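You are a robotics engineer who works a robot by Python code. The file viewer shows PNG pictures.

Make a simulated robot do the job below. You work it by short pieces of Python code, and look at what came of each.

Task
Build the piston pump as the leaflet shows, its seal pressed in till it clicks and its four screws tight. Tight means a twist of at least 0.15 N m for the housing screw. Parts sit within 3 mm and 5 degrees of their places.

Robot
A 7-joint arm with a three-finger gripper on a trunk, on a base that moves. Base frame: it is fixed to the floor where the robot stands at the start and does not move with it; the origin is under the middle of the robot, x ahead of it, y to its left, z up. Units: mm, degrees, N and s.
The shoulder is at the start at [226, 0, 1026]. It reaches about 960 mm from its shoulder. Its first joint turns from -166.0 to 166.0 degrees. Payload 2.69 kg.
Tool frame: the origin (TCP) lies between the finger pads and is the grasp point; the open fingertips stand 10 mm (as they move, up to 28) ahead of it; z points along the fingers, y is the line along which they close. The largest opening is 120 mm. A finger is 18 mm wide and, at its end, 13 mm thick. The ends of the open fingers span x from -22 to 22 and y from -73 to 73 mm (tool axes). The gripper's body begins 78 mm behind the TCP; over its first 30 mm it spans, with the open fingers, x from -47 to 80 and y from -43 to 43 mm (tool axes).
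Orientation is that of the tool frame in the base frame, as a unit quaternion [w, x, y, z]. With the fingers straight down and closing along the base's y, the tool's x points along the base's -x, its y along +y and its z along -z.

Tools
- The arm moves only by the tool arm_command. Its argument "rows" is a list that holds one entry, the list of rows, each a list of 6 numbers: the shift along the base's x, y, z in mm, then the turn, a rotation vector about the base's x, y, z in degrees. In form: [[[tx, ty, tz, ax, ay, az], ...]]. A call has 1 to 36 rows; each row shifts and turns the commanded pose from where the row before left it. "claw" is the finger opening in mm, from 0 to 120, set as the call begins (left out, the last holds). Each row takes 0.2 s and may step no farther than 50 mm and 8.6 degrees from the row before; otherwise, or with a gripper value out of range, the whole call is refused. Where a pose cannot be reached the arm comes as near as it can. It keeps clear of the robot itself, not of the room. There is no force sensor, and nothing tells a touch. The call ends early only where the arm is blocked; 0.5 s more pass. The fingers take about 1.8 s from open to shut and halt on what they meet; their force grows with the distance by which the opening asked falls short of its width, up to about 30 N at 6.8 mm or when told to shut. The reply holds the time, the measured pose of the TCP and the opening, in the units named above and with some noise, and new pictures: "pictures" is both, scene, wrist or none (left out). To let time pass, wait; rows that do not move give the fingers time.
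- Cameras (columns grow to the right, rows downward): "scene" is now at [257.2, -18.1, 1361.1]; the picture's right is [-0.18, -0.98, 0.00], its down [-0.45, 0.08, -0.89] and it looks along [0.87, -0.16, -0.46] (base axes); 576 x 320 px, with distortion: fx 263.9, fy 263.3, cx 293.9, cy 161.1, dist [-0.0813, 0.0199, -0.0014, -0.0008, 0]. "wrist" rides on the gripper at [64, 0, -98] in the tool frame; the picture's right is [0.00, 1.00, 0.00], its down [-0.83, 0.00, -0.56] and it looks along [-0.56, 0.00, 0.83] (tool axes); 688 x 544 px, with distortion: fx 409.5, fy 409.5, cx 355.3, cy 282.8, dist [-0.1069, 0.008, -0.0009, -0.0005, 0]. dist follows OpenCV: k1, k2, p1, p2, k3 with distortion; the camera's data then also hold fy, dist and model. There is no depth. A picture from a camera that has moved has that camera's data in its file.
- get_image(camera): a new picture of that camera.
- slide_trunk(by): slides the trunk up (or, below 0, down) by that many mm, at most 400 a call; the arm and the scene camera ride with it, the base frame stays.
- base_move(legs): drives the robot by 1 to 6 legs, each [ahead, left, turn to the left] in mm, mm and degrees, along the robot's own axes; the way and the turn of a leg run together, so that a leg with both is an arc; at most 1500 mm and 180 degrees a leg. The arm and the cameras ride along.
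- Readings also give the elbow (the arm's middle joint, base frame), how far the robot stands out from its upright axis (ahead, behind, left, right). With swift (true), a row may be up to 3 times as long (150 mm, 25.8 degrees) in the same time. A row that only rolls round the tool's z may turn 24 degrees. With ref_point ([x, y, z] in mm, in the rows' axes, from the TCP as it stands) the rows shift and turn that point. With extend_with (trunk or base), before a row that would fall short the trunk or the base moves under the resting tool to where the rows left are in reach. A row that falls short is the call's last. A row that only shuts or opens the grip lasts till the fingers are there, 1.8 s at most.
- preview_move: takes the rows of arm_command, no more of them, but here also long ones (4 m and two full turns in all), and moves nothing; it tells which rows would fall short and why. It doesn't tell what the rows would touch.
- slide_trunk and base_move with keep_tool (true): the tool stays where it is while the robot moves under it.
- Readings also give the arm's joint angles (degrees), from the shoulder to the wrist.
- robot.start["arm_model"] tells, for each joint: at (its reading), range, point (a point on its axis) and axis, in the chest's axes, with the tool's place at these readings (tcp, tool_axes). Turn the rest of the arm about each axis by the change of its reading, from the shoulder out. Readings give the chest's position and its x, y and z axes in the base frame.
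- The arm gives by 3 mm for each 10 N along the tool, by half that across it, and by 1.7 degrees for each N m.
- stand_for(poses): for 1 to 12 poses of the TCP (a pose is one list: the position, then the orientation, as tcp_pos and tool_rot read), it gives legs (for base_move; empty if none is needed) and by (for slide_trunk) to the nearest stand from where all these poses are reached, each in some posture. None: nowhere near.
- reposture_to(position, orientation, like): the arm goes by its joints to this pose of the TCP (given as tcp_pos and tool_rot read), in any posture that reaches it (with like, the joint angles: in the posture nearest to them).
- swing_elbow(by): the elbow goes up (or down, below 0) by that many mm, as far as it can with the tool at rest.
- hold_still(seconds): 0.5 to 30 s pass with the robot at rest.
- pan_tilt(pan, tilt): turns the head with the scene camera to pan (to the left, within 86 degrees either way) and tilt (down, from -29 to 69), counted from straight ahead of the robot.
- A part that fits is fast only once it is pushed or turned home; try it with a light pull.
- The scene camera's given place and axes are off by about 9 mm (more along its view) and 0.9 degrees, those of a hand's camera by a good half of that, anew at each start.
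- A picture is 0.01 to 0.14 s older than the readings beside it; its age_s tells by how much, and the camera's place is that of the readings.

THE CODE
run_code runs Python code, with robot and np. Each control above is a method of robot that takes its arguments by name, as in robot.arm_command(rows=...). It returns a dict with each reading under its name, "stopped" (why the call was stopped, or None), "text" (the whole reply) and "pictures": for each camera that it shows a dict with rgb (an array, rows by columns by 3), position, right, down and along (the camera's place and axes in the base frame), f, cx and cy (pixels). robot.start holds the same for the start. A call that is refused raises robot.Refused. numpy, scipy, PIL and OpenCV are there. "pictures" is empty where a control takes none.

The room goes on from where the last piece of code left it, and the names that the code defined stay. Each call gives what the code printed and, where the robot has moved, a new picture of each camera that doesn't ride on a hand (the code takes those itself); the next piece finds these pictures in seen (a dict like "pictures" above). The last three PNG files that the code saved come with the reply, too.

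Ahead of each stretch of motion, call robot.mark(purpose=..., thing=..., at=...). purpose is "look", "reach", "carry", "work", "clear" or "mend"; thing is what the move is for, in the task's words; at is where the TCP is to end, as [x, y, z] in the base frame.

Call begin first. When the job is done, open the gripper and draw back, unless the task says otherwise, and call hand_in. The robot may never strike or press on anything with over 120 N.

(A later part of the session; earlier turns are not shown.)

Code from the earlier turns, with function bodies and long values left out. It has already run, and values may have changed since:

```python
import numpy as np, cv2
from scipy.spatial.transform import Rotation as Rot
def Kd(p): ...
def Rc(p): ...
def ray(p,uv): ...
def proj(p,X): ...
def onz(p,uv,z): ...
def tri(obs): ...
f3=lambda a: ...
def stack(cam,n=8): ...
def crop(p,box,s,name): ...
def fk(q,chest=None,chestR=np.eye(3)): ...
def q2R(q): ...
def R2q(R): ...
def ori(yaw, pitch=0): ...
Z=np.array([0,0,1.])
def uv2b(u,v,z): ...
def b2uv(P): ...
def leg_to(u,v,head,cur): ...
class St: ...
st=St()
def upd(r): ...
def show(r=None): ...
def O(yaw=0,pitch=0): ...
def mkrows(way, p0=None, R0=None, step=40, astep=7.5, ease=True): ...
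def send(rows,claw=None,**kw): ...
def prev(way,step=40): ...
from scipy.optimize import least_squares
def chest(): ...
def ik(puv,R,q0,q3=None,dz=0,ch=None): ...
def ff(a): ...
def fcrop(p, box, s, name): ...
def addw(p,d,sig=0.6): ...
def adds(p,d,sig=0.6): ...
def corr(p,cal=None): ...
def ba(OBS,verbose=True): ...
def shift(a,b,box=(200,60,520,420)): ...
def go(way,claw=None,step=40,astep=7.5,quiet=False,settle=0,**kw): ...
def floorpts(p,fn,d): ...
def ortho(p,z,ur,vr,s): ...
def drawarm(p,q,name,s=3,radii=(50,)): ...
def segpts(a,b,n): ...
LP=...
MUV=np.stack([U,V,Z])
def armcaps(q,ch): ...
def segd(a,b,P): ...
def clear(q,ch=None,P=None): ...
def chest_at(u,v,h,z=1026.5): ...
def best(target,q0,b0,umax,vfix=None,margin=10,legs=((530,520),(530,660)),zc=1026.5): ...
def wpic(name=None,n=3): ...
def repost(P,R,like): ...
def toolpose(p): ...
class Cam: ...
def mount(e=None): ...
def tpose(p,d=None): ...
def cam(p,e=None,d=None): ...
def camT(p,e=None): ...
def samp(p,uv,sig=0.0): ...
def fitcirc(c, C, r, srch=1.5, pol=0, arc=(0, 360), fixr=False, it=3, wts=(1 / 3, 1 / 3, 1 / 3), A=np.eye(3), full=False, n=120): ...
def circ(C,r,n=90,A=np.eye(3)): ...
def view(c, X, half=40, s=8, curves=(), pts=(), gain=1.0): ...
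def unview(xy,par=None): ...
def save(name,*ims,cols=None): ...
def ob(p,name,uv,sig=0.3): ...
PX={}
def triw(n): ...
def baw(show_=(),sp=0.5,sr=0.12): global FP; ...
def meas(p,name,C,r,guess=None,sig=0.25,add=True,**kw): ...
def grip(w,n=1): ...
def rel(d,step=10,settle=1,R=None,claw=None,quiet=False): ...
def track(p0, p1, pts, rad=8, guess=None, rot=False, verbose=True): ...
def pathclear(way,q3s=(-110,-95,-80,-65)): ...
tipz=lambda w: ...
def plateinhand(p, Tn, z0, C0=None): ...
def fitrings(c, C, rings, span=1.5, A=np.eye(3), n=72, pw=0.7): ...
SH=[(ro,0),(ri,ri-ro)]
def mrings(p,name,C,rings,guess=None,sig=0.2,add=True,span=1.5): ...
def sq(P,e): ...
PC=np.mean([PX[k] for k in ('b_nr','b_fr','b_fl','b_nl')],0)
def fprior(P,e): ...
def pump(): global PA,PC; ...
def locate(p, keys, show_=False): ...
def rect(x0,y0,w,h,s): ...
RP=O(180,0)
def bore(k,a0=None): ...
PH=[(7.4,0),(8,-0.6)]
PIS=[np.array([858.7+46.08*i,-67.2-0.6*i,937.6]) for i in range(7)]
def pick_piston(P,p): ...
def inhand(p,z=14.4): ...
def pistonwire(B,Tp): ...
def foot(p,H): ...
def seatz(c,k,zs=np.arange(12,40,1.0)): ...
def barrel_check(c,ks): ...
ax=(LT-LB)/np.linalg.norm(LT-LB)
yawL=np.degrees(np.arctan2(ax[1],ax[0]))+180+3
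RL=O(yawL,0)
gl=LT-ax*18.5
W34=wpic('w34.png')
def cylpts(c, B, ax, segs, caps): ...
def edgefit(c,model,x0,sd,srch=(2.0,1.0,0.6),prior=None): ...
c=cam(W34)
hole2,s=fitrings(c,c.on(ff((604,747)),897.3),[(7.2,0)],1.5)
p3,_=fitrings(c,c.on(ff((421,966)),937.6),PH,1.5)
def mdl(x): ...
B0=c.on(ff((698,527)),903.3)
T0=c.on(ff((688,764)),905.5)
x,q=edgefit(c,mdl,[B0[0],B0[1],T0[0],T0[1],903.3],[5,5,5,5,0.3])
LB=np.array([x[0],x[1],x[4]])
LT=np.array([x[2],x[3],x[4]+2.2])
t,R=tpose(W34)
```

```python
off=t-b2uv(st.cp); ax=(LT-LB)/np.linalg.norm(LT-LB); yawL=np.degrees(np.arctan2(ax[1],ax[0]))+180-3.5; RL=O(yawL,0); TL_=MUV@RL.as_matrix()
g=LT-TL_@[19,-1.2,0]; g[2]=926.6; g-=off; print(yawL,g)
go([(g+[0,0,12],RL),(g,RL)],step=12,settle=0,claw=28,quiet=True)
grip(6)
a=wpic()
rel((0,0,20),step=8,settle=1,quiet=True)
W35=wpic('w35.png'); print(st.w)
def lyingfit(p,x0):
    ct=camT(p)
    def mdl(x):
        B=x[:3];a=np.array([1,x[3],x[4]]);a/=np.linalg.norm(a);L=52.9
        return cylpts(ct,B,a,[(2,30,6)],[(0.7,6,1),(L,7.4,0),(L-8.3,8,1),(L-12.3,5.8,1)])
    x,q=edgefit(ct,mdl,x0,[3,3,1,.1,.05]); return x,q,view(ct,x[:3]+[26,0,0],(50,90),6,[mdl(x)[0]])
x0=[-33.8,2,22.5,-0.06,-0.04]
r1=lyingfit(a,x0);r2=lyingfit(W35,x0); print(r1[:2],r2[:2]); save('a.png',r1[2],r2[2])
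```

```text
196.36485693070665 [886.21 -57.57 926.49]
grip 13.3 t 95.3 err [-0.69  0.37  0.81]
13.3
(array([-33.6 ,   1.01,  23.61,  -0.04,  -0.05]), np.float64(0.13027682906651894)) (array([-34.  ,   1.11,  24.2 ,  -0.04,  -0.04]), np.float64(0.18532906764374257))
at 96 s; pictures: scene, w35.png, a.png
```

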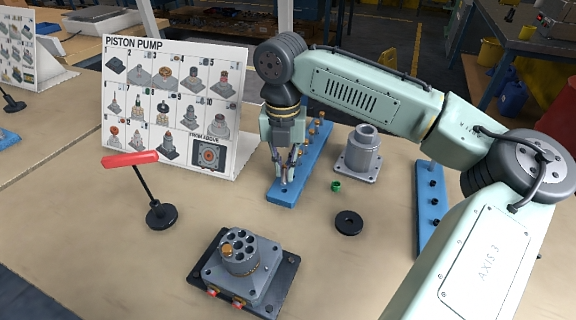

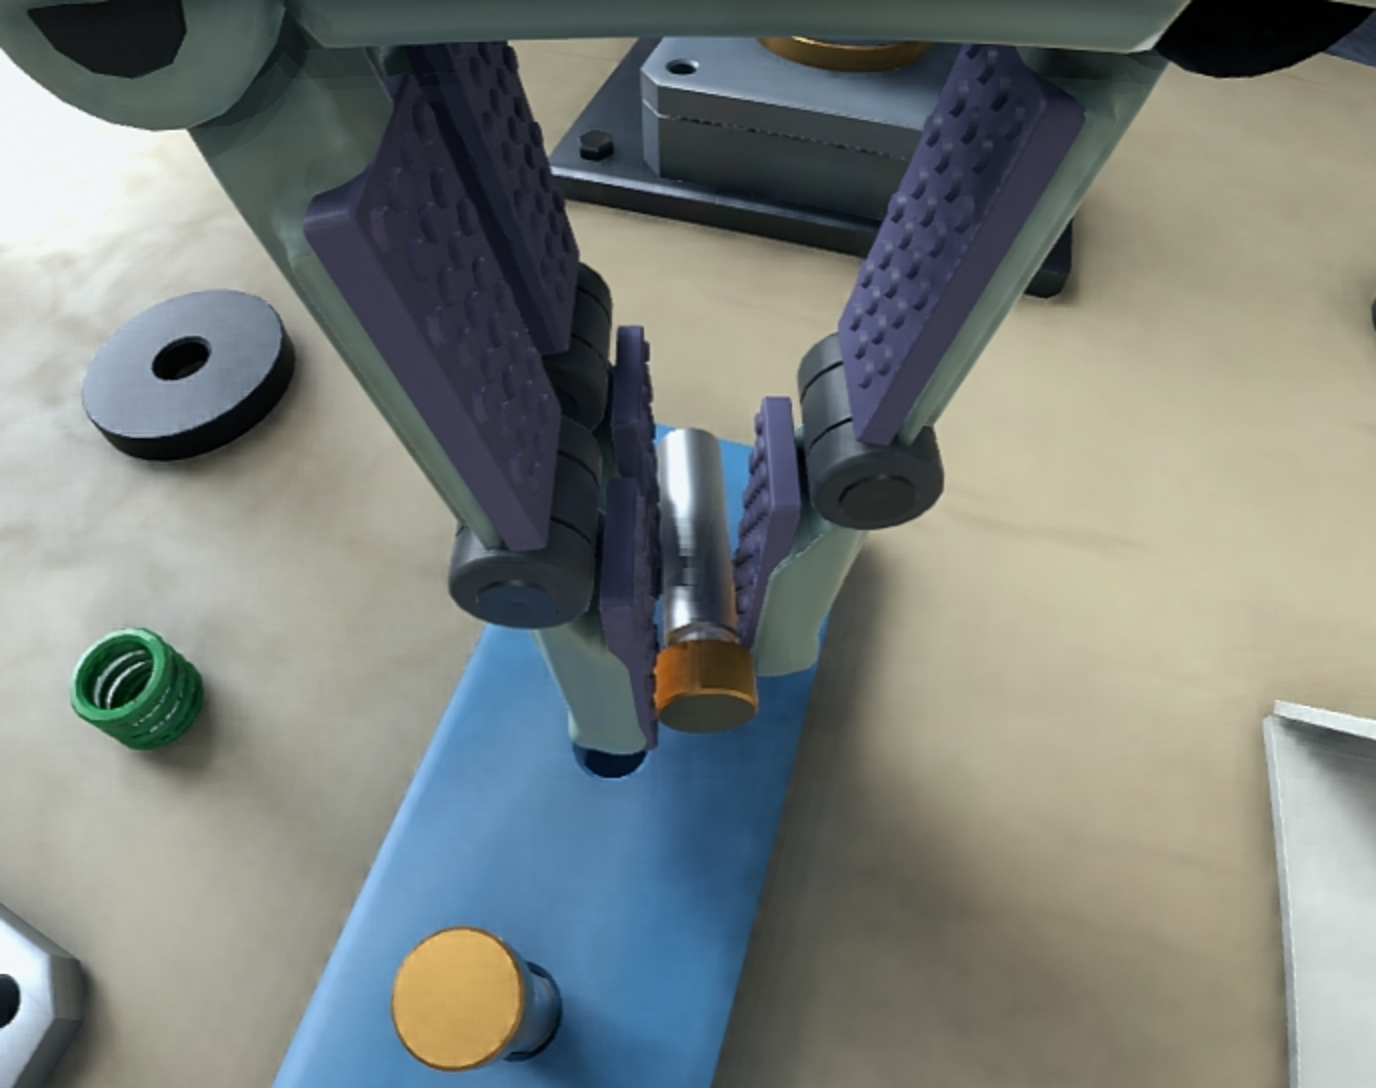

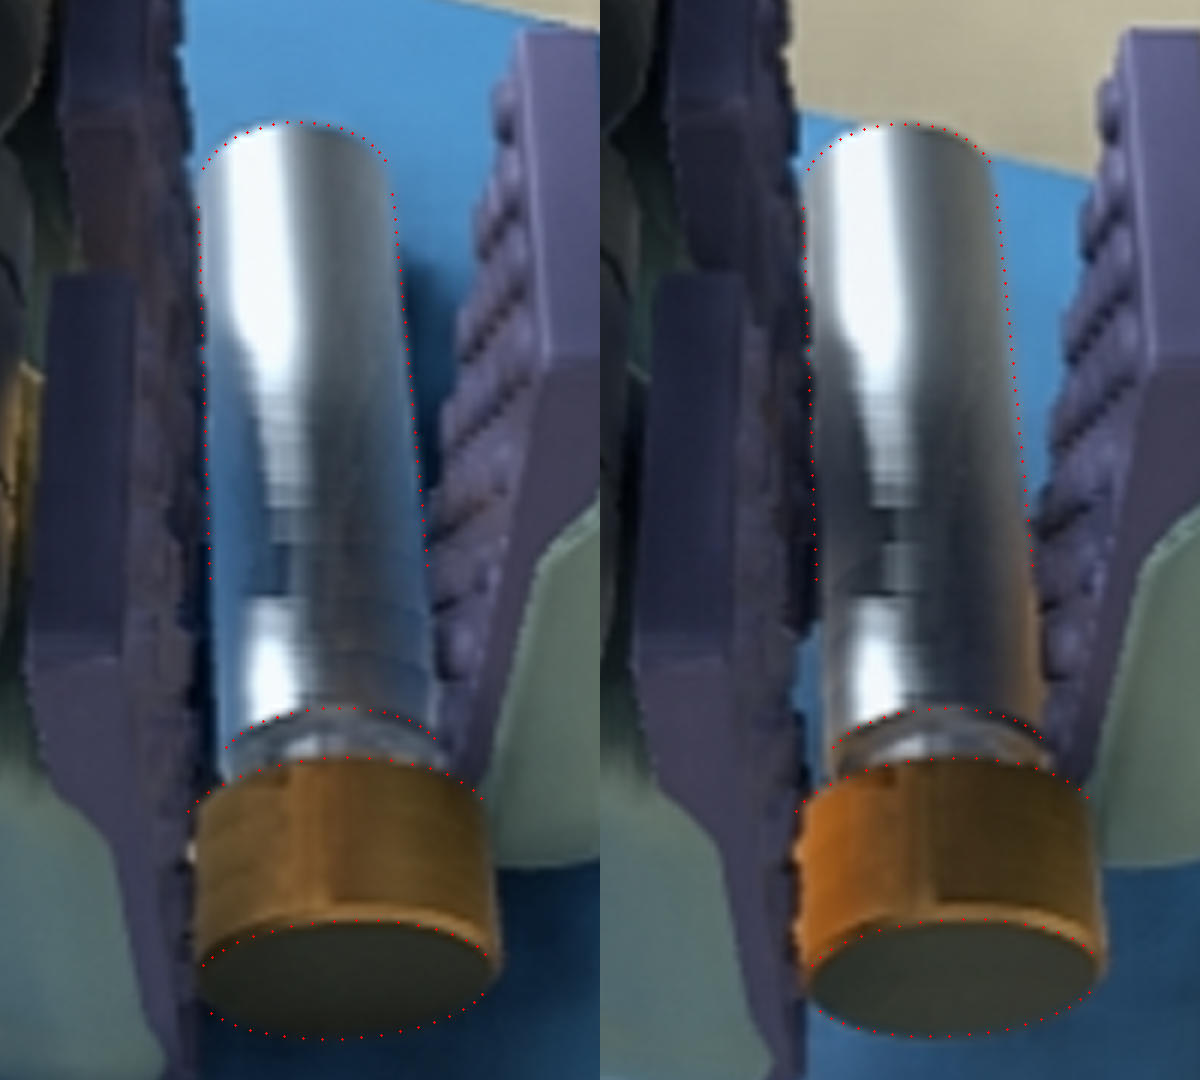

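```python
FB=np.array([-33.6,1.05,23.3]); FA=np.array([1,-0.04,-0.042]); FA/=np.linalg.norm(FA)
def level(hd):
    zt=np.array([0,0,1.]); zt=zt-FA*(zt@FA); zt/=np.linalg.norm(zt)
    h=np.array([np.cos(np.radians(hd)),np.sin(np.radians(hd)),0])
    T=np.c_[Z,h,np.cross(Z,h)]@np.c_[FA,zt,np.cross(FA,zt)].T
    return Rot.from_matrix(MUV.T@T),T
RH,TH_=level(140)
PBv=bore(1)+[0,0,75]-TH_@FB; print(PBv)
qB,e,el=ik(PBv,RH,[60,100,-90,120,0,80,-94],-88); print(qB,e,el)
PAv=np.array([815,-190,1085.]); qA,e,el=ik(PAv,RL,st.q,-66); print(qA,e,el)
for f in np.linspace(0,1,9):
    q=qA+f*(qB-qA); t_,T_,pts=fk(q,*chest()); X=b2uv(t_); 
    print(round(f,2),X.round(),'off line',segd(PAv,PBv,X[None]).round(),'leaf',clear(q).min().round(),np.linalg.norm(LP-X,axis=1).min().round(),'elbow',b2uv(pts[3]).round())
```

```text
[ 703.68  -95.51 1079.31]
[ 62.11 105.72 -88.   124.16  13.22  78.05 -94.51] 7.384073746739385e-06 [ 684.22 -545.95 1125.37]
[  63.09  124.    -59.11  115.3   134.27  -98.57 -130.75] 1.5976167990049481 [ 648.33 -500.04 1243.03]
0.0 [ 816. -190. 1084.] off line [1.] leaf 237.0 289.0 elbow [ 648. -500. 1243.]
0.12 [ 909. -147. 1077.] off line [103.] leaf 207.0 221.0 elbow [ 654. -508. 1230.]
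0.25 [ 982. -109. 1102.] off line [187.] leaf 185.0 178.0 elbow [ 660. -515. 1216.]
0.38 [1018.  -72. 1145.] off line [242.] leaf 164.0 143.0 elbow [ 665. -521. 1202.]
0.5 [1007.  -37. 1184.] off line [264.] leaf 151.0 115.0 elbow [ 669. -527. 1187.]
0.62 [ 953.  -12. 1201.] off line [254.] leaf 150.0 113.0 elbow [ 674. -533. 1172.]
0.75 [ 870.   -7. 1187.] off line [205.] leaf 164.0 158.0 elbow [ 678. -538. 1157.]
0.88 [ 780.  -33. 1142.] off line [115.] leaf 191.0 219.0 elbow [ 681. -542. 1141.]
1.0 [ 704.  -96. 1079.] off line [0.] leaf 227.0 280.0 elbow [ 684. -546. 1125.]
at 96 s; pictures: none, as the robot has not moved
```

```python
PAv=np.array([810,-200,1075.]); PBv=np.array([728,-135,1080.])
qB,e,el=ik(PBv,RH,qB,-88); print(qB,e,el)
robot.mark(purpose="mend", thing="dropped piston", at=list(uv2b(*(bore(1)+[0,0,-10]-TH_@FB))))
go([(b2uv(st.cp)+[-5,-5,40],RL),(PAv,RL)],step=40)
try:
    repost(PBv,RH,qB)
    upd(robot.hold_still(seconds=0.5))
    W36=wpic('w36.png'); print(lyingfit(W36,list(FB)+[-.04,-.042])[:2])
except robot.Refused as ex: print('refused',ex)
```

```text
[ 64.94 103.71 -88.   119.35  10.93  85.42 -92.51] 3.108416496313917e-06 [ 671.1  -558.16 1113.2 ]
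t 98.3 tcp uv [ 810.92 -199.46 1074.3 ] yaw-TH,pitch,roll [-163.69   -0.      0.  ] w 13.3 q [56.2, 110.3, -53.7, 117.8, 126.8, -109.2, -121.2] elbow [ 698. -516. 1171.] trunk [-603.0, 10.0] stopped None
   err to cmd [ 0.92  0.54 -0.7 ] [-0.   -0.   -0.05]
refused it found no way there; nothing moved
at 98 s; pictures: scene
```

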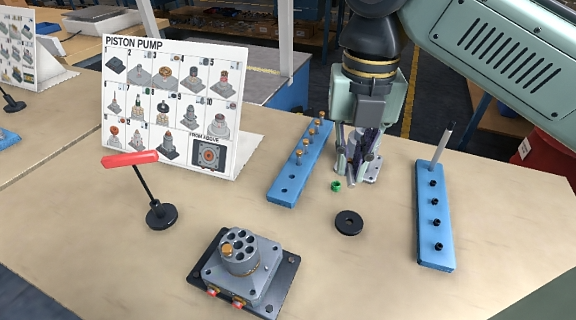

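```python
qM=np.array([72,106,-76,126,62,8,-105.])
tM,TM,_=fk(qM,*chest()); PM=b2uv(tM); RM=Rot.from_matrix(TM); print(PM)
for qa,qb,Pa,Pb in ((st.q,qM,b2uv(st.p),PM),(qM,qB,PM,PBv)):
  for f in np.linspace(0,1,5):
    q=qa+f*(qb-qa); t_,T_,pts=fk(q,*chest()); X=b2uv(t_)
    print(round(f,2),X.round(),'off line',segd(Pa,Pb,X[None]).round(),'leaf',np.linalg.norm(LP-X,axis=1).min().round(),'elbow',b2uv(pts[3]).round())
try:
    repost(PM,RM,qM)
    if st.q[5]>-20:
        repost(PBv,RH,qB)
        upd(robot.hold_still(seconds=0.5))
        W36=wpic('w36.png'); print(lyingfit(W36,list(FB)+[-.04,-.042])[:2])
except robot.Refused as ex: print('refused',ex)
```

```text
[ 962.89  -83.41 1183.34]
0.0 [ 811. -200. 1074.] off line [1.] leaf 298.0 elbow [ 698. -515. 1171.]
0.25 [ 910. -145. 1064.] off line [67.] leaf 216.0 elbow [ 684. -531. 1162.]
0.5 [ 988. -114. 1098.] off line [85.] leaf 183.0 elbow [ 667. -546. 1153.]
0.75 [1008.  -95. 1149.] off line [58.] leaf 166.0 elbow [ 649. -560. 1143.]
1.0 [ 963.  -83. 1183.] off line [0.] leaf 165.0 elbow [ 630. -573. 1134.]
0.0 [ 963.  -83. 1183.] off line [0.] leaf 165.0 elbow [ 630. -573. 1134.]
0.25 [ 910.  -65. 1196.] off line [42.] leaf 174.0 elbow [ 641. -570. 1129.]
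0.5 [ 843.  -64. 1178.] off line [60.] leaf 206.0 elbow [ 651. -566. 1123.]
0.75 [ 778.  -86. 1135.] off line [46.] leaf 246.0 elbow [ 661. -562. 1118.]
1.0 [ 728. -135. 1080.] off line [0.] leaf 289.0 elbow [ 671. -558. 1113.]
refused it found no way there; nothing moved
at 98 s; pictures: scene
```

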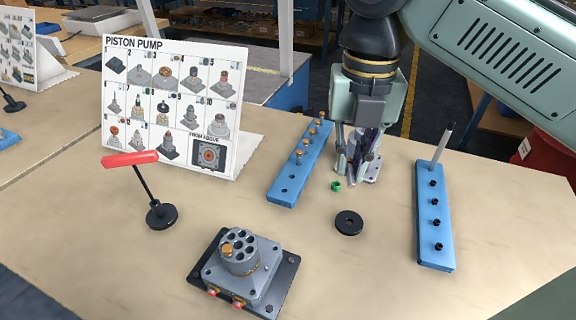

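```python
def jway(qa,qb,n=8):
    out=[]
    for f in np.linspace(0,1,n+1)[1:]:
        t_,T_,_=fk(qa+f*(qb-qa),*chest()); out.append((b2uv(t_),Rot.from_matrix(T_)))
    return out
qM1=np.array([68,108,-72,124,70,-25,-110.]); qM2=np.array([68,106,-78,123,55,30,-103.])
w1=jway(st.q,qM1,6)+jway(qM1,qM2,4); w2=jway(qM2,qB,4)[:-1]+[(PBv,RH)]
for P,R in w1+w2: print(P.round(),np.linalg.norm(LP-P,axis=1).min().round())
prev(w1); prev(w1+w2)
```

```text
[ 865. -174. 1061.] 253.0
[ 919. -154. 1061.] 224.0
[ 967. -141. 1072.] 209.0
[1002. -130. 1091.] 201.0
[1022. -121. 1113.] 193.0
[1025. -110. 1133.] 182.0
[1008.  -85. 1162.] 157.0
[ 981.  -67. 1187.] 146.0
[ 946.  -57. 1208.] 154.0
[ 904.  -56. 1222.] 180.0
[ 856.  -57. 1206.] 205.0
[ 807.  -70. 1174.] 232.0
[ 763.  -95. 1130.] 259.0
[ 728. -135. 1080.] 289.0
19 would fall short: row 19 (row 19: joint 7 at its end (1 is at the shoulder); short by 5.0 mm and 1.0 degrees; another posture of the arm reaches the last pose; with extend_with the robot looks for a place from which the rows are in reach)
27 would fall short: row 19, 20, 21, 22, 23, 24, 25, 26, 27 (row 19: joint 7 at its end (1 is at the shoulder); short by 25.0 mm and 7.0 degrees; another posture of the arm reaches the last pose; with extend_with the robot looks for a place from which the rows are in reach)
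at 98 s; pictures: scene
```

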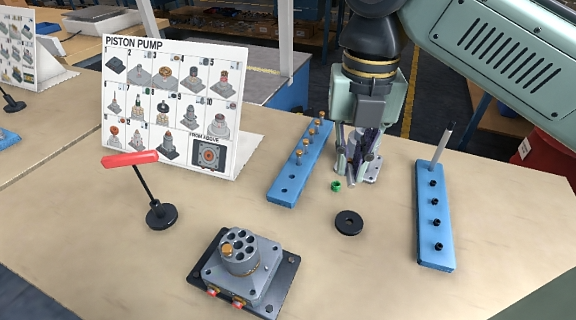

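```python
def jcheck(qa,qb):
    Pa=b2uv(fk(qa,*chest())[0]);Pb=b2uv(fk(qb,*chest())[0]); X=np.array([b2uv(fk(qa+f*(qb-qa),*chest())[0]) for f in np.linspace(0,1,21)])
    return Pb.round(),'off',segd(Pa,Pb,X).max().round(),'sink',(min(Pa[2],Pb[2])-X[:,2].min()).round(),'leaf',min(np.linalg.norm(LP-x,axis=1).min() for x in X).round()
done=False
for qM2 in ([68,106,-78,123,45,35,-103.],[66,106,-80,120,30,42,-100.],[66,106,-80,120,60,30,-110.]):
    qM2=np.array(qM2); print(jcheck(st.q,qM2))
    t_,T_,_=fk(qM2,*chest())
    try:
        repost(b2uv(t_),Rot.from_matrix(T_),qM2); done=True; break
    except robot.Refused as ex: print('refused',ex)
```

```text
(array([ 876.,  -51., 1211.]), 'off', np.float64(149.0), 'sink', np.float64(8.0), 'leaf', np.float64(140.0))
refused it found no way there; nothing moved
(array([ 863.,  -47., 1177.]), 'off', np.float64(168.0), 'sink', np.float64(6.0), 'leaf', np.float64(140.0))
refused it found no way there; nothing moved
(array([ 934.,  -60., 1224.]), 'off', np.float64(117.0), 'sink', np.float64(9.0), 'leaf', np.float64(136.0))
refused it found no way there; nothing moved
at 98 s; pictures: scene
```

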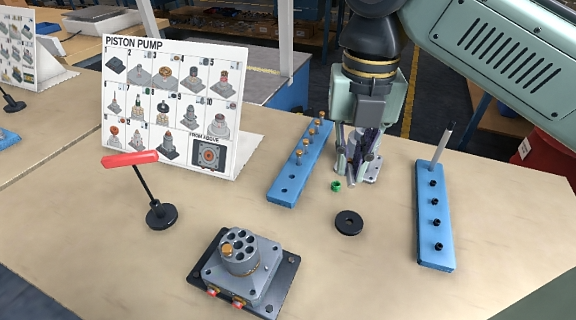

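```python
def jgo(q):
    q=np.array(q,float); print(jcheck(st.q,q)); t_,T_,_=fk(q,*chest())
    try: repost(b2uv(t_),Rot.from_matrix(T_),q); return True
    except robot.Refused as ex: print('refused',ex); return False
ok=jgo([66,108,-72,123,70,-25,-110.])
if not ok: ok=jgo([60,109,-60,120,105,-80,-117.])
```

```text
(array([1027.,  -97., 1137.]), 'off', np.float64(45.0), 'sink', np.float64(13.0), 'leaf', np.float64(169.0))
t 100.8 tcp uv [1027.3   -97.35 1136.1 ] yaw-TH,pitch,roll [161.32 -62.94 -59.29] w 13.3 q [65.7, 107.5, -71.6, 122.6, 71.6, -25.5, -111.9] elbow [ 663. -552. 1146.] trunk [-603.0, 10.0] stopped None
   err to cmd [ 0.5  -0.12 -1.1 ] [-0.24  0.11  0.1 ]
at 101 s; pictures: scene
```

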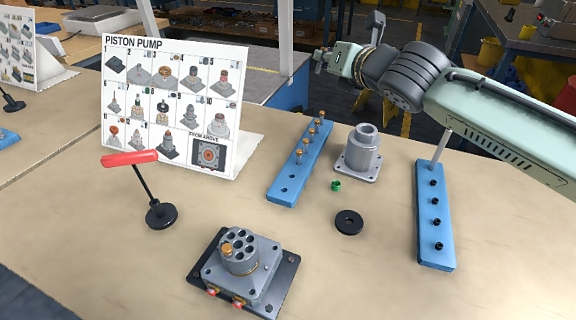

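```python
print(jcheck(st.q,qB))
try: repost(PBv,RH,qB); ok=True
except robot.Refused as ex: print('refused',ex); ok=False
if not ok:
    for q in ([76,102,-80,122,30,25,-100.],[74,104,-86,120,10,55,-95.]):
        ok=jgo(q)
        if ok: break
```

```text
(array([ 727., -133., 1078.]), 'off', np.float64(102.0), 'sink', np.float64(0.0), 'leaf', np.float64(132.0))
refused it found no way there; nothing moved
(array([ 949., -123., 1159.]), 'off', np.float64(32.0), 'sink', np.float64(0.0), 'leaf', np.float64(168.0))
refused it found no way there; nothing moved
(array([ 847., -114., 1078.]), 'off', np.float64(55.0), 'sink', np.float64(0.0), 'leaf', np.float64(158.0))
refused it found no way there; nothing moved
at 101 s; pictures: scene
```

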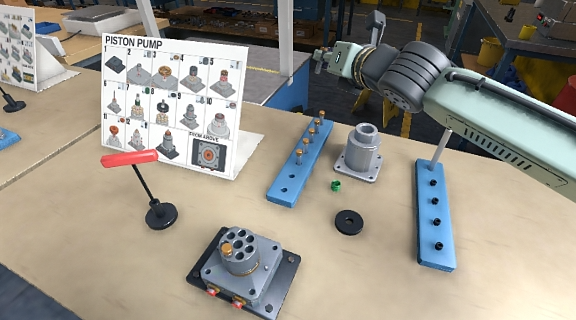

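```python
q0=st.q.copy()
for q6 in (20,35):
    qM2=q0.copy(); qM2[5]=q6
    w1=jway(q0,qM2,6); w2=jway(qM2,qB,5)[:-1]+[(PBv,RH)]
    print([np.linalg.norm(LP-P,axis=1).min().round() for P,R in w1+w2])
    prev(w1); prev(w1+w2); prev(w1+w2+[(bore(1)+[0,0,30]-TH_@FB,RH),(bore(1)+[0,0,-11]-TH_@FB,RH)])
```

```text
[np.float64(149.0), np.float64(139.0), np.float64(138.0), np.float64(148.0), np.float64(166.0), np.float64(189.0), np.float64(204.0), np.float64(223.0), np.float64(244.0), np.float64(264.0), np.float64(289.0)]
8 every row is in reach
17 every row is in reach
20 every row is in reach
[np.float64(145.0), np.float64(137.0), np.float64(148.0), np.float64(173.0), np.float64(206.0), np.float64(244.0), np.float64(250.0), np.float64(259.0), np.float64(267.0), np.float64(275.0), np.float64(289.0)]
10 every row is in reach
18 every row is in reach
20 every row is in reach
at 101 s; pictures: scene
```

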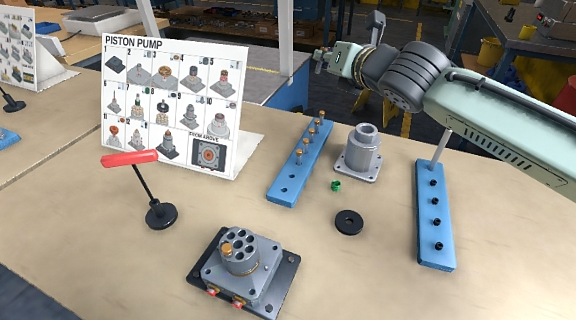

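```python
qM2=q0.copy(); qM2[5]=20
w1=jway(q0,qM2,6); w2=jway(qM2,qB,5)[:-1]+[(PBv,RH)]
go(w1+w2[:1])
if st.q[5]>0 and b2uv(st.r['elbow'])[2]>1040:
    go(w2[1:],settle=2)
    W36=wpic('w36.png'); print(lyingfit(W36,list(FB)+[-.04,-.042])[:2])
```

```text
t 103.0 tcp uv [ 879.71  -43.42 1262.3 ] yaw-TH,pitch,roll [ 119.01  -64.12 -151.25] w 13.3 q [66.0, 108.3, -75.6, 122.1, 61.9, 34.4, -109.6] elbow [ 659. -555. 1149.] trunk [-603.0, 10.0] stopped None
   err to cmd [-1.97 -1.46  0.74] [0.13 0.29 0.12]
t 105.3 tcp uv [ 727.54 -135.77 1079.  ] yaw-TH,pitch,roll [-87.41 -86.7  -47.34] w 13.3 q [65.0, 108.3, -90.7, 119.0, 14.0, 86.7, -96.8] elbow [ 667. -551. 1134.] trunk [-603.0, 10.0] stopped None
   err to cmd [-0.46 -0.77 -1.  ] [-0.03  0.21 -0.02]
(array([-33.56,   1.05,  23.68,  -0.04,  -0.04]), np.float64(0.16186279440097245))
at 105 s; pictures: scene, w36.png
```

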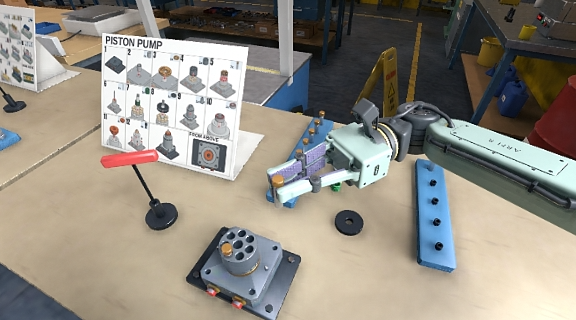

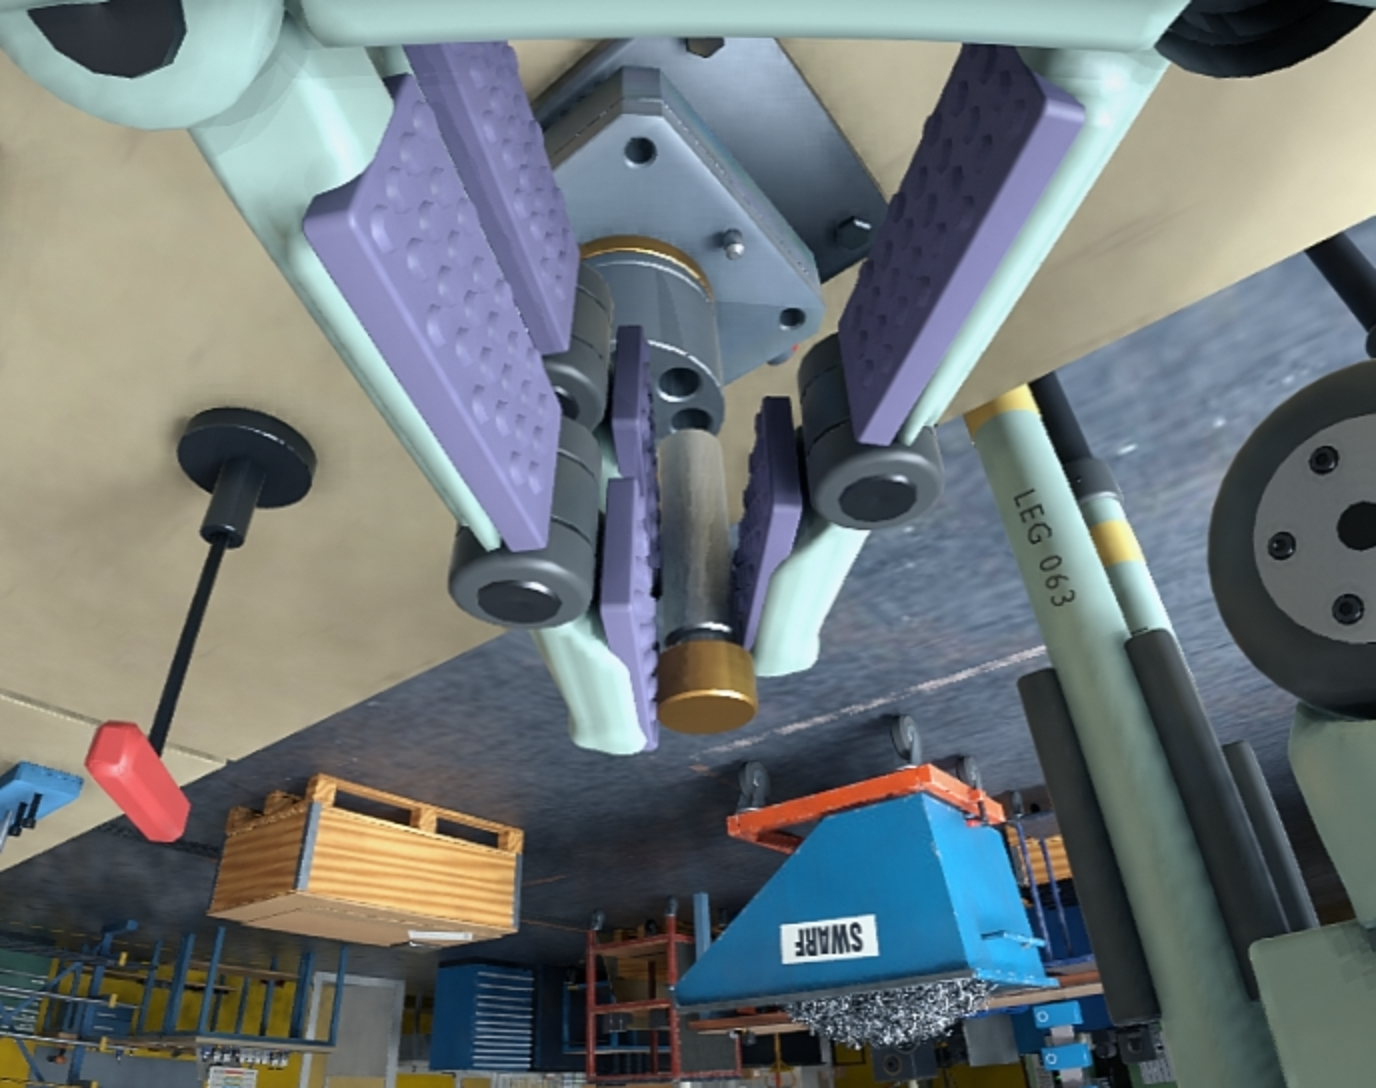

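```python
FB=np.array([-33.55,1.05,23.5])
locate(W36,('b_fr','b_nr'),True)
off=tpose(W36)[0]-b2uv(st.cp); BO=np.array([-0.5,-0.1,0])
P=bore(1)+BO+[0,0,4]-TH_@FB-off
go([(P+[4,-4,25],RH),(P,RH)],step=25,settle=2)
W37=wpic(); W37['d']=np.r_[off-(toolpose(W37)[0]-b2uv(st.cp)),0,0,0]
c=cam(W37); t,R=tpose(W37)
im=view(c,t+R@FB,(150,110),4,[circ(bore(k)+BO,7.2,30) for k in range(7)]+[circ(PX[k],5.1,30) for k in ('b_fr','b_nr')]+[circ(PC+[0,0,50]+BO,29.6,120)])[::-1,::-1]
save('a.png',im)
```

```text
locate [ 2.   -1.31 -2.19 -0.03 -0.05 -0.11] res px 0.0631253959278979 tool-cmd [ 2.44 -2.15 -3.08]
t 106.8 tcp uv [ 701.38  -92.74 1009.9 ] yaw-TH,pitch,roll [-85.54 -86.73 -45.37] w 13.3 q [60.1, 104.6, -98.3, 125.6, 8.6, 76.1, -102.4] elbow [ 693. -542. 1111.] trunk [-603.0, 10.0] stopped None
   err to cmd [ 0.49  0.85 -1.45] [ 0.02  0.11 -0.12]
at 107 s; pictures: scene, loc.png, a.png
```

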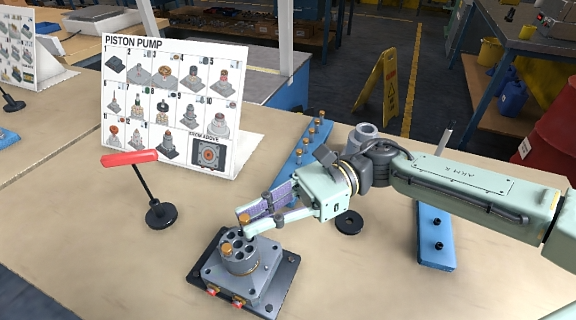

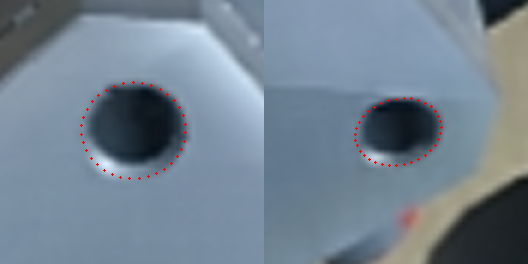

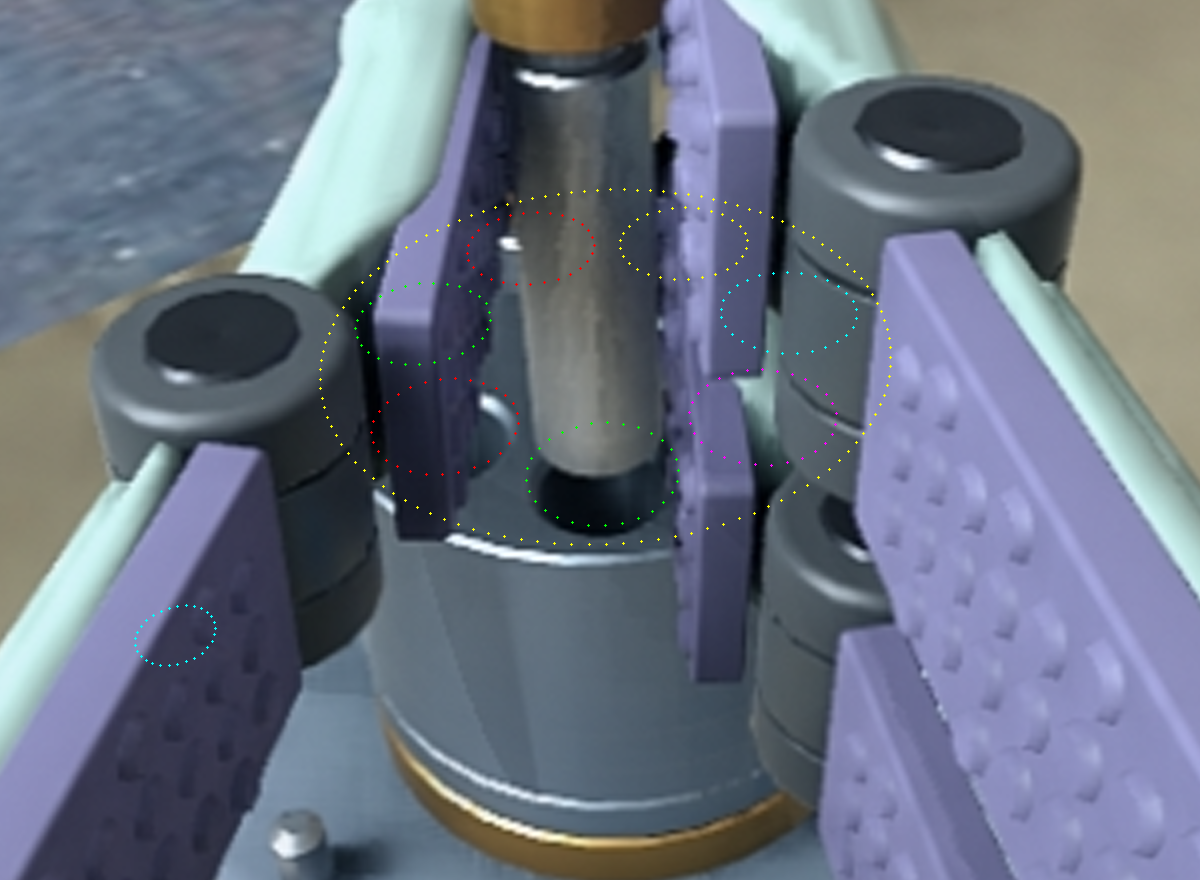

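```python
def arcpts(c,C,r,a0,a1,step=4):
    th=np.radians(np.arange(a0,a1,step)); rad=np.c_[np.cos(th),np.sin(th),0*th]; Q=np.array(C)+r*rad; tan=np.cross(Z,rad); nn=np.cross(tan,Q-c.t); nn/=np.linalg.norm(nn,axis=1)[:,None]; return Q,nn
def cat(*L): return np.concatenate([a for a,b in L]),np.concatenate([b for a,b in L])
c=cam(W37); CB=PC+BO+[0,0,50]
Cf,s=fitrings(c,PX['b_fr'],SH,3); print(Cf-PX['b_fr'],s)
Cb,s=fitrings(c,bore(1)+BO,[(7.2,0,[(-140,60)]),(6.3,-0.9,[(-140,60)])],3); print(Cb-bore(1)-BO,s)
C0,s=fitrings(c,bore(0)+BO,[(7.2,0,[(0,110)]),(6.3,-0.9,[(0,110)])],3); print(C0-bore(0)-BO,s)
Cp,s=fitrings(c,PC,[(30,0.4,[(-100,10)]),(30,7.6,[(-100,10)])],3.5); print(Cp-PC,s)
Ct,s=fitrings(c,CB,[(29.4,0,[(-72,-27)]),(30,-0.6,[(-72,-27)])],3); print(Ct-CB,s)
save('a.png',view(c,PC+[20,-20,20],(150,150),4,[circ(Cf,5.1,30),circ(Cb,7.2,30),circ(C0,7.2,30),circ(Cp+[0,0,.4],30,90),circ(Ct,29.4,90)])[::-1,::-1])
```

```text
[ 1.32 -0.71  0.  ] 14.670985221862793
[ 1.06 -0.78  0.  ] 12.014120101928711
[ 0.89 -1.13  0.  ] 10.856950759887695
[-3.18  1.2   0.  ] 13.236492156982422
[ 1.05 -1.04  0.  ] 17.325441360473633
at 107 s; pictures: a.png
```

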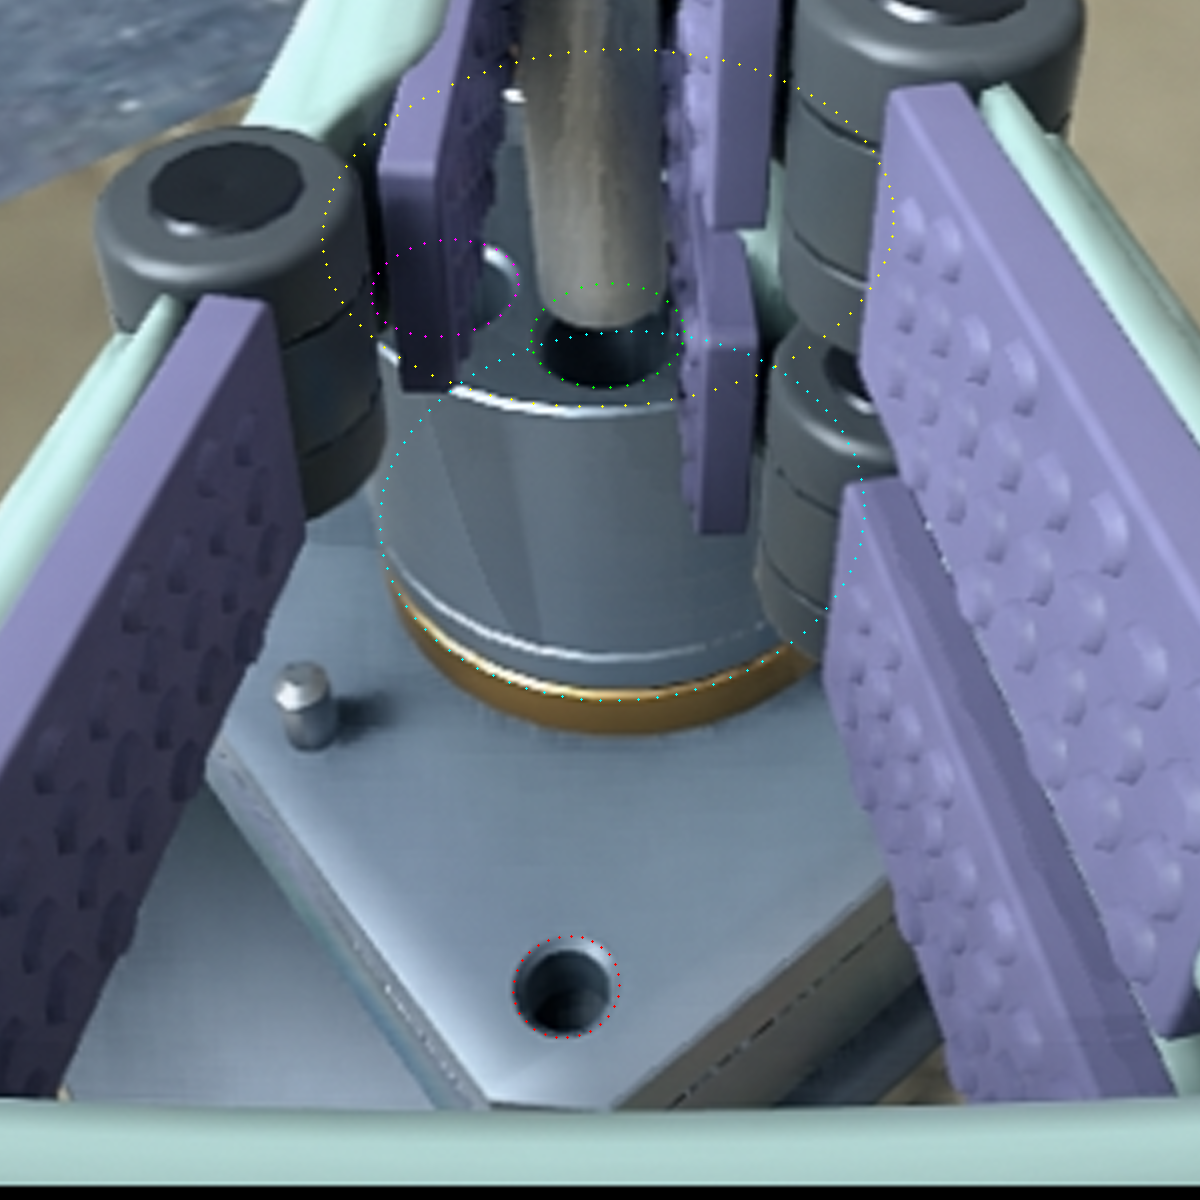

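```python
p0=b2uv(st.cp); d=np.array([1.1,-0.85,0])
go([(p0+d+[0,0,-1],RH),(p0+d+[0,0,-13.5],RH)],step=4,settle=2)
W38=wpic(); print(lyingfit(W38,list(FB)+[-.04,-.042])[:2])
x=track(W37,W38,[Cf,PC+[0,-44,6],PC+[22,-22,4]],rad=7)
c=cam(W38)
save('a.png',view(c,PC+[20,-20,40],(150,130),4)[::-1,::-1])
```

```text
t 108.3 tcp uv [701.05 -94.   999.2 ] yaw-TH,pitch,roll [-86.89 -86.59 -46.73] w 13.3 q [59.8, 103.3, -99.9, 125.2, 6.9, 76.1, -103.0] elbow [ 698. -543. 1102.] trunk [-603.0, 10.0] stopped None
   err to cmd [-0.94  0.44  1.35] [-0.13  0.15 -0.12]
(array([-32.97,   1.31,  21.13,  -0.05,  -0.02]), np.float64(0.22742690620497952))
cmd shift [  1.1   -0.85 -13.5 ] true minus cmd [ 0.38 -1.16  0.23] rms 0.66
at 108 s; pictures: scene, a.png
```

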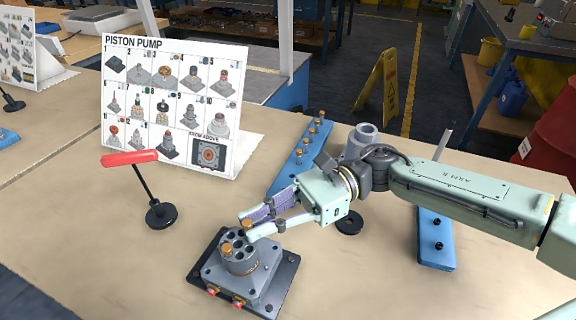

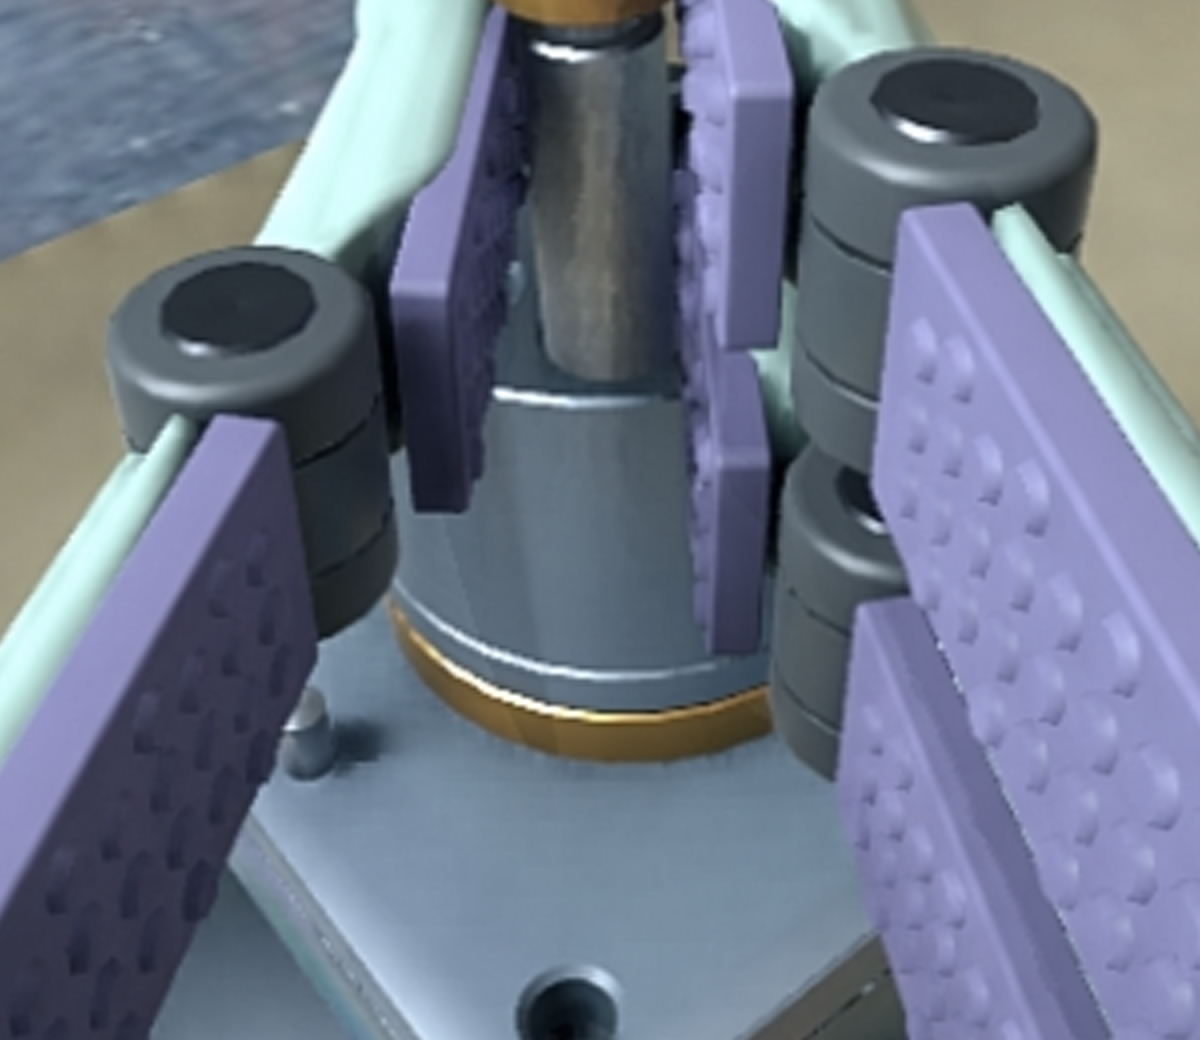

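```python
W38['d']=np.r_[off-(toolpose(W38)[0]-b2uv(st.cp)),0,0,0]; c=cam(W38)
Cf2,s=fitrings(c,PX['b_fr']+[1.3,-.7,0],SH,3); Ct2,s=fitrings(c,CB+[1,-1,0],[(29.4,0,[(-60,-27)]),(30,-0.6,[(-60,-27)])],2); print(Cf2-PX['b_fr'],Ct2-CB)
if np.linalg.norm(Ct2-CB-[1,-1,0])<1.8:
    grip(28)
    a=wpic(); save('a.png',view(camT(a),(-15,0,22),(150,130),4)[::-1,::-1])
```

```text
[ 0.85 -0.09  0.  ] [ 0.79 -0.28  0.  ]
grip 28.2 t 109.1 err [-1.06  0.36  1.45]
at 109 s; pictures: scene, a.png
```

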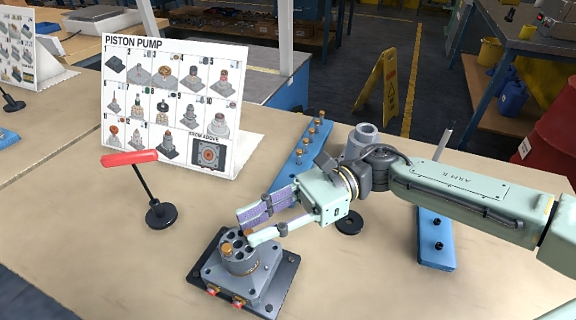

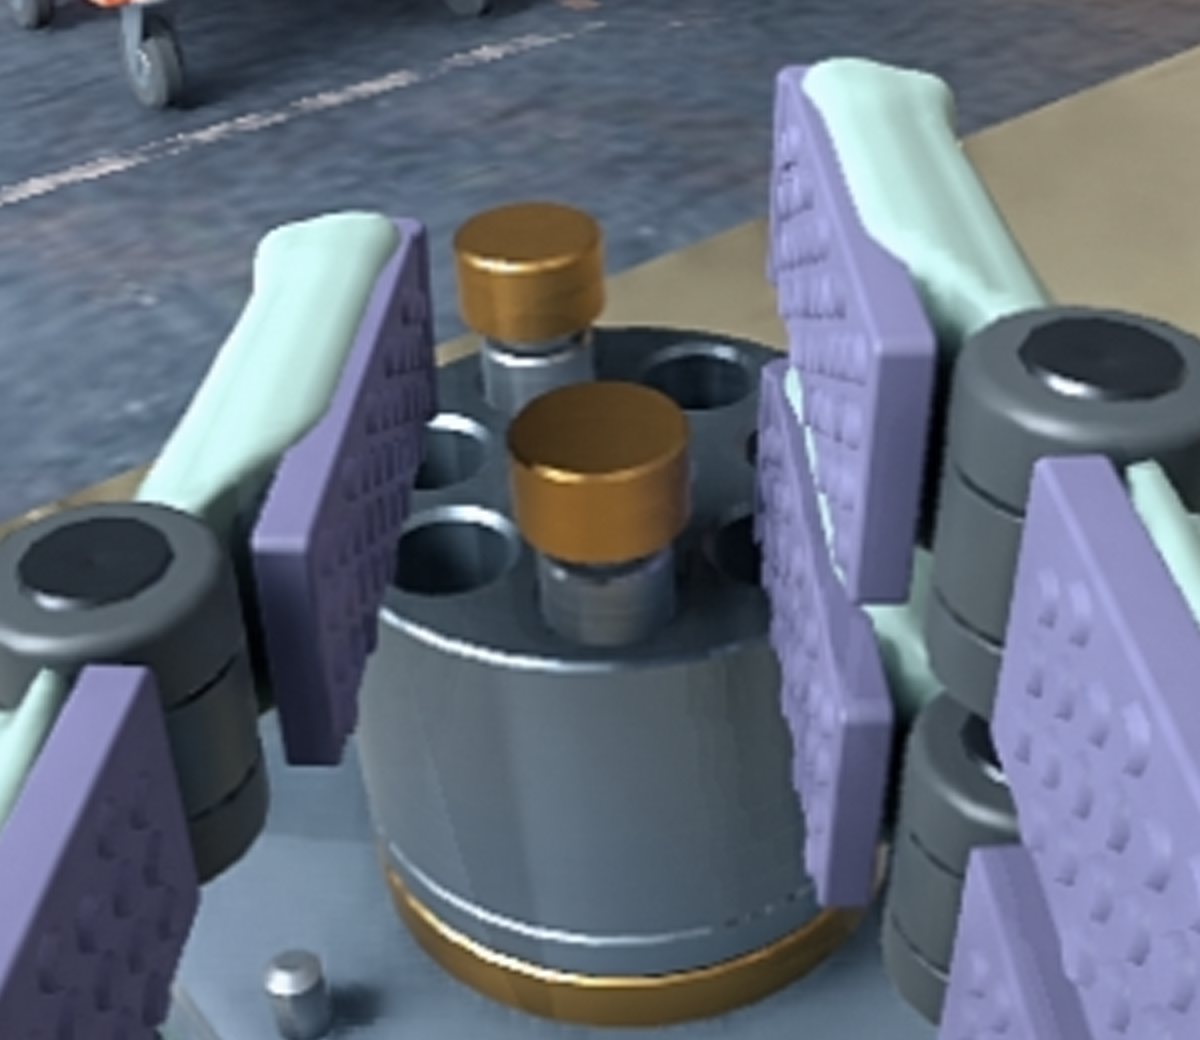

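```python
RP=O(0,0); PIS[2]=np.array([950.9,-68.4,937.6])
robot.mark(purpose="clear", thing="piston 1", at=list(uv2b(715,-105,1050)))
way=[(b2uv(st.cp)+[5,-4,35],RH),((900,-72,1040),RP),(PIS[2]+[-3,0,54],RP),(PIS[2]+[0,-0.5,40],RP)]
prev(way)
go(way[:1],settle=0,quiet=True)
robot.mark(purpose="reach", thing="piston 3", at=list(uv2b(PIS[2][0],PIS[2][1],952)))
go(way[1:],settle=2,astep=8.3)
W39=wpic('w39.png')
c=cam(W39); C,s=fitrings(c,PIS[2],PH,3.5); C4,s4=fitrings(c,PIS[3],PH,3.5); print(C,s,C4,s4,tpose(W39)[0])
```

```text
17 every row is in reach
t 113.2 tcp uv [950.   -69.84 977.8 ] yaw-TH,pitch,roll [-0.19 -0.02 -0.23] w 28.2 q [29.7, 109.5, -79.2, 96.5, -69.3, 98.0, -109.4] elbow [ 797. -391. 1150.] trunk [-603.0, 10.0] stopped None
   err to cmd [-0.9  -0.94  0.2 ] [-0.23 -0.02 -0.19]
[950.74 -68.22 937.6 ] 10.468915939331055 [996.77 -68.89 937.6 ] 10.436309814453125 [950.17 -69.83 977.68]
at 113 s; pictures: scene, w39.png
```

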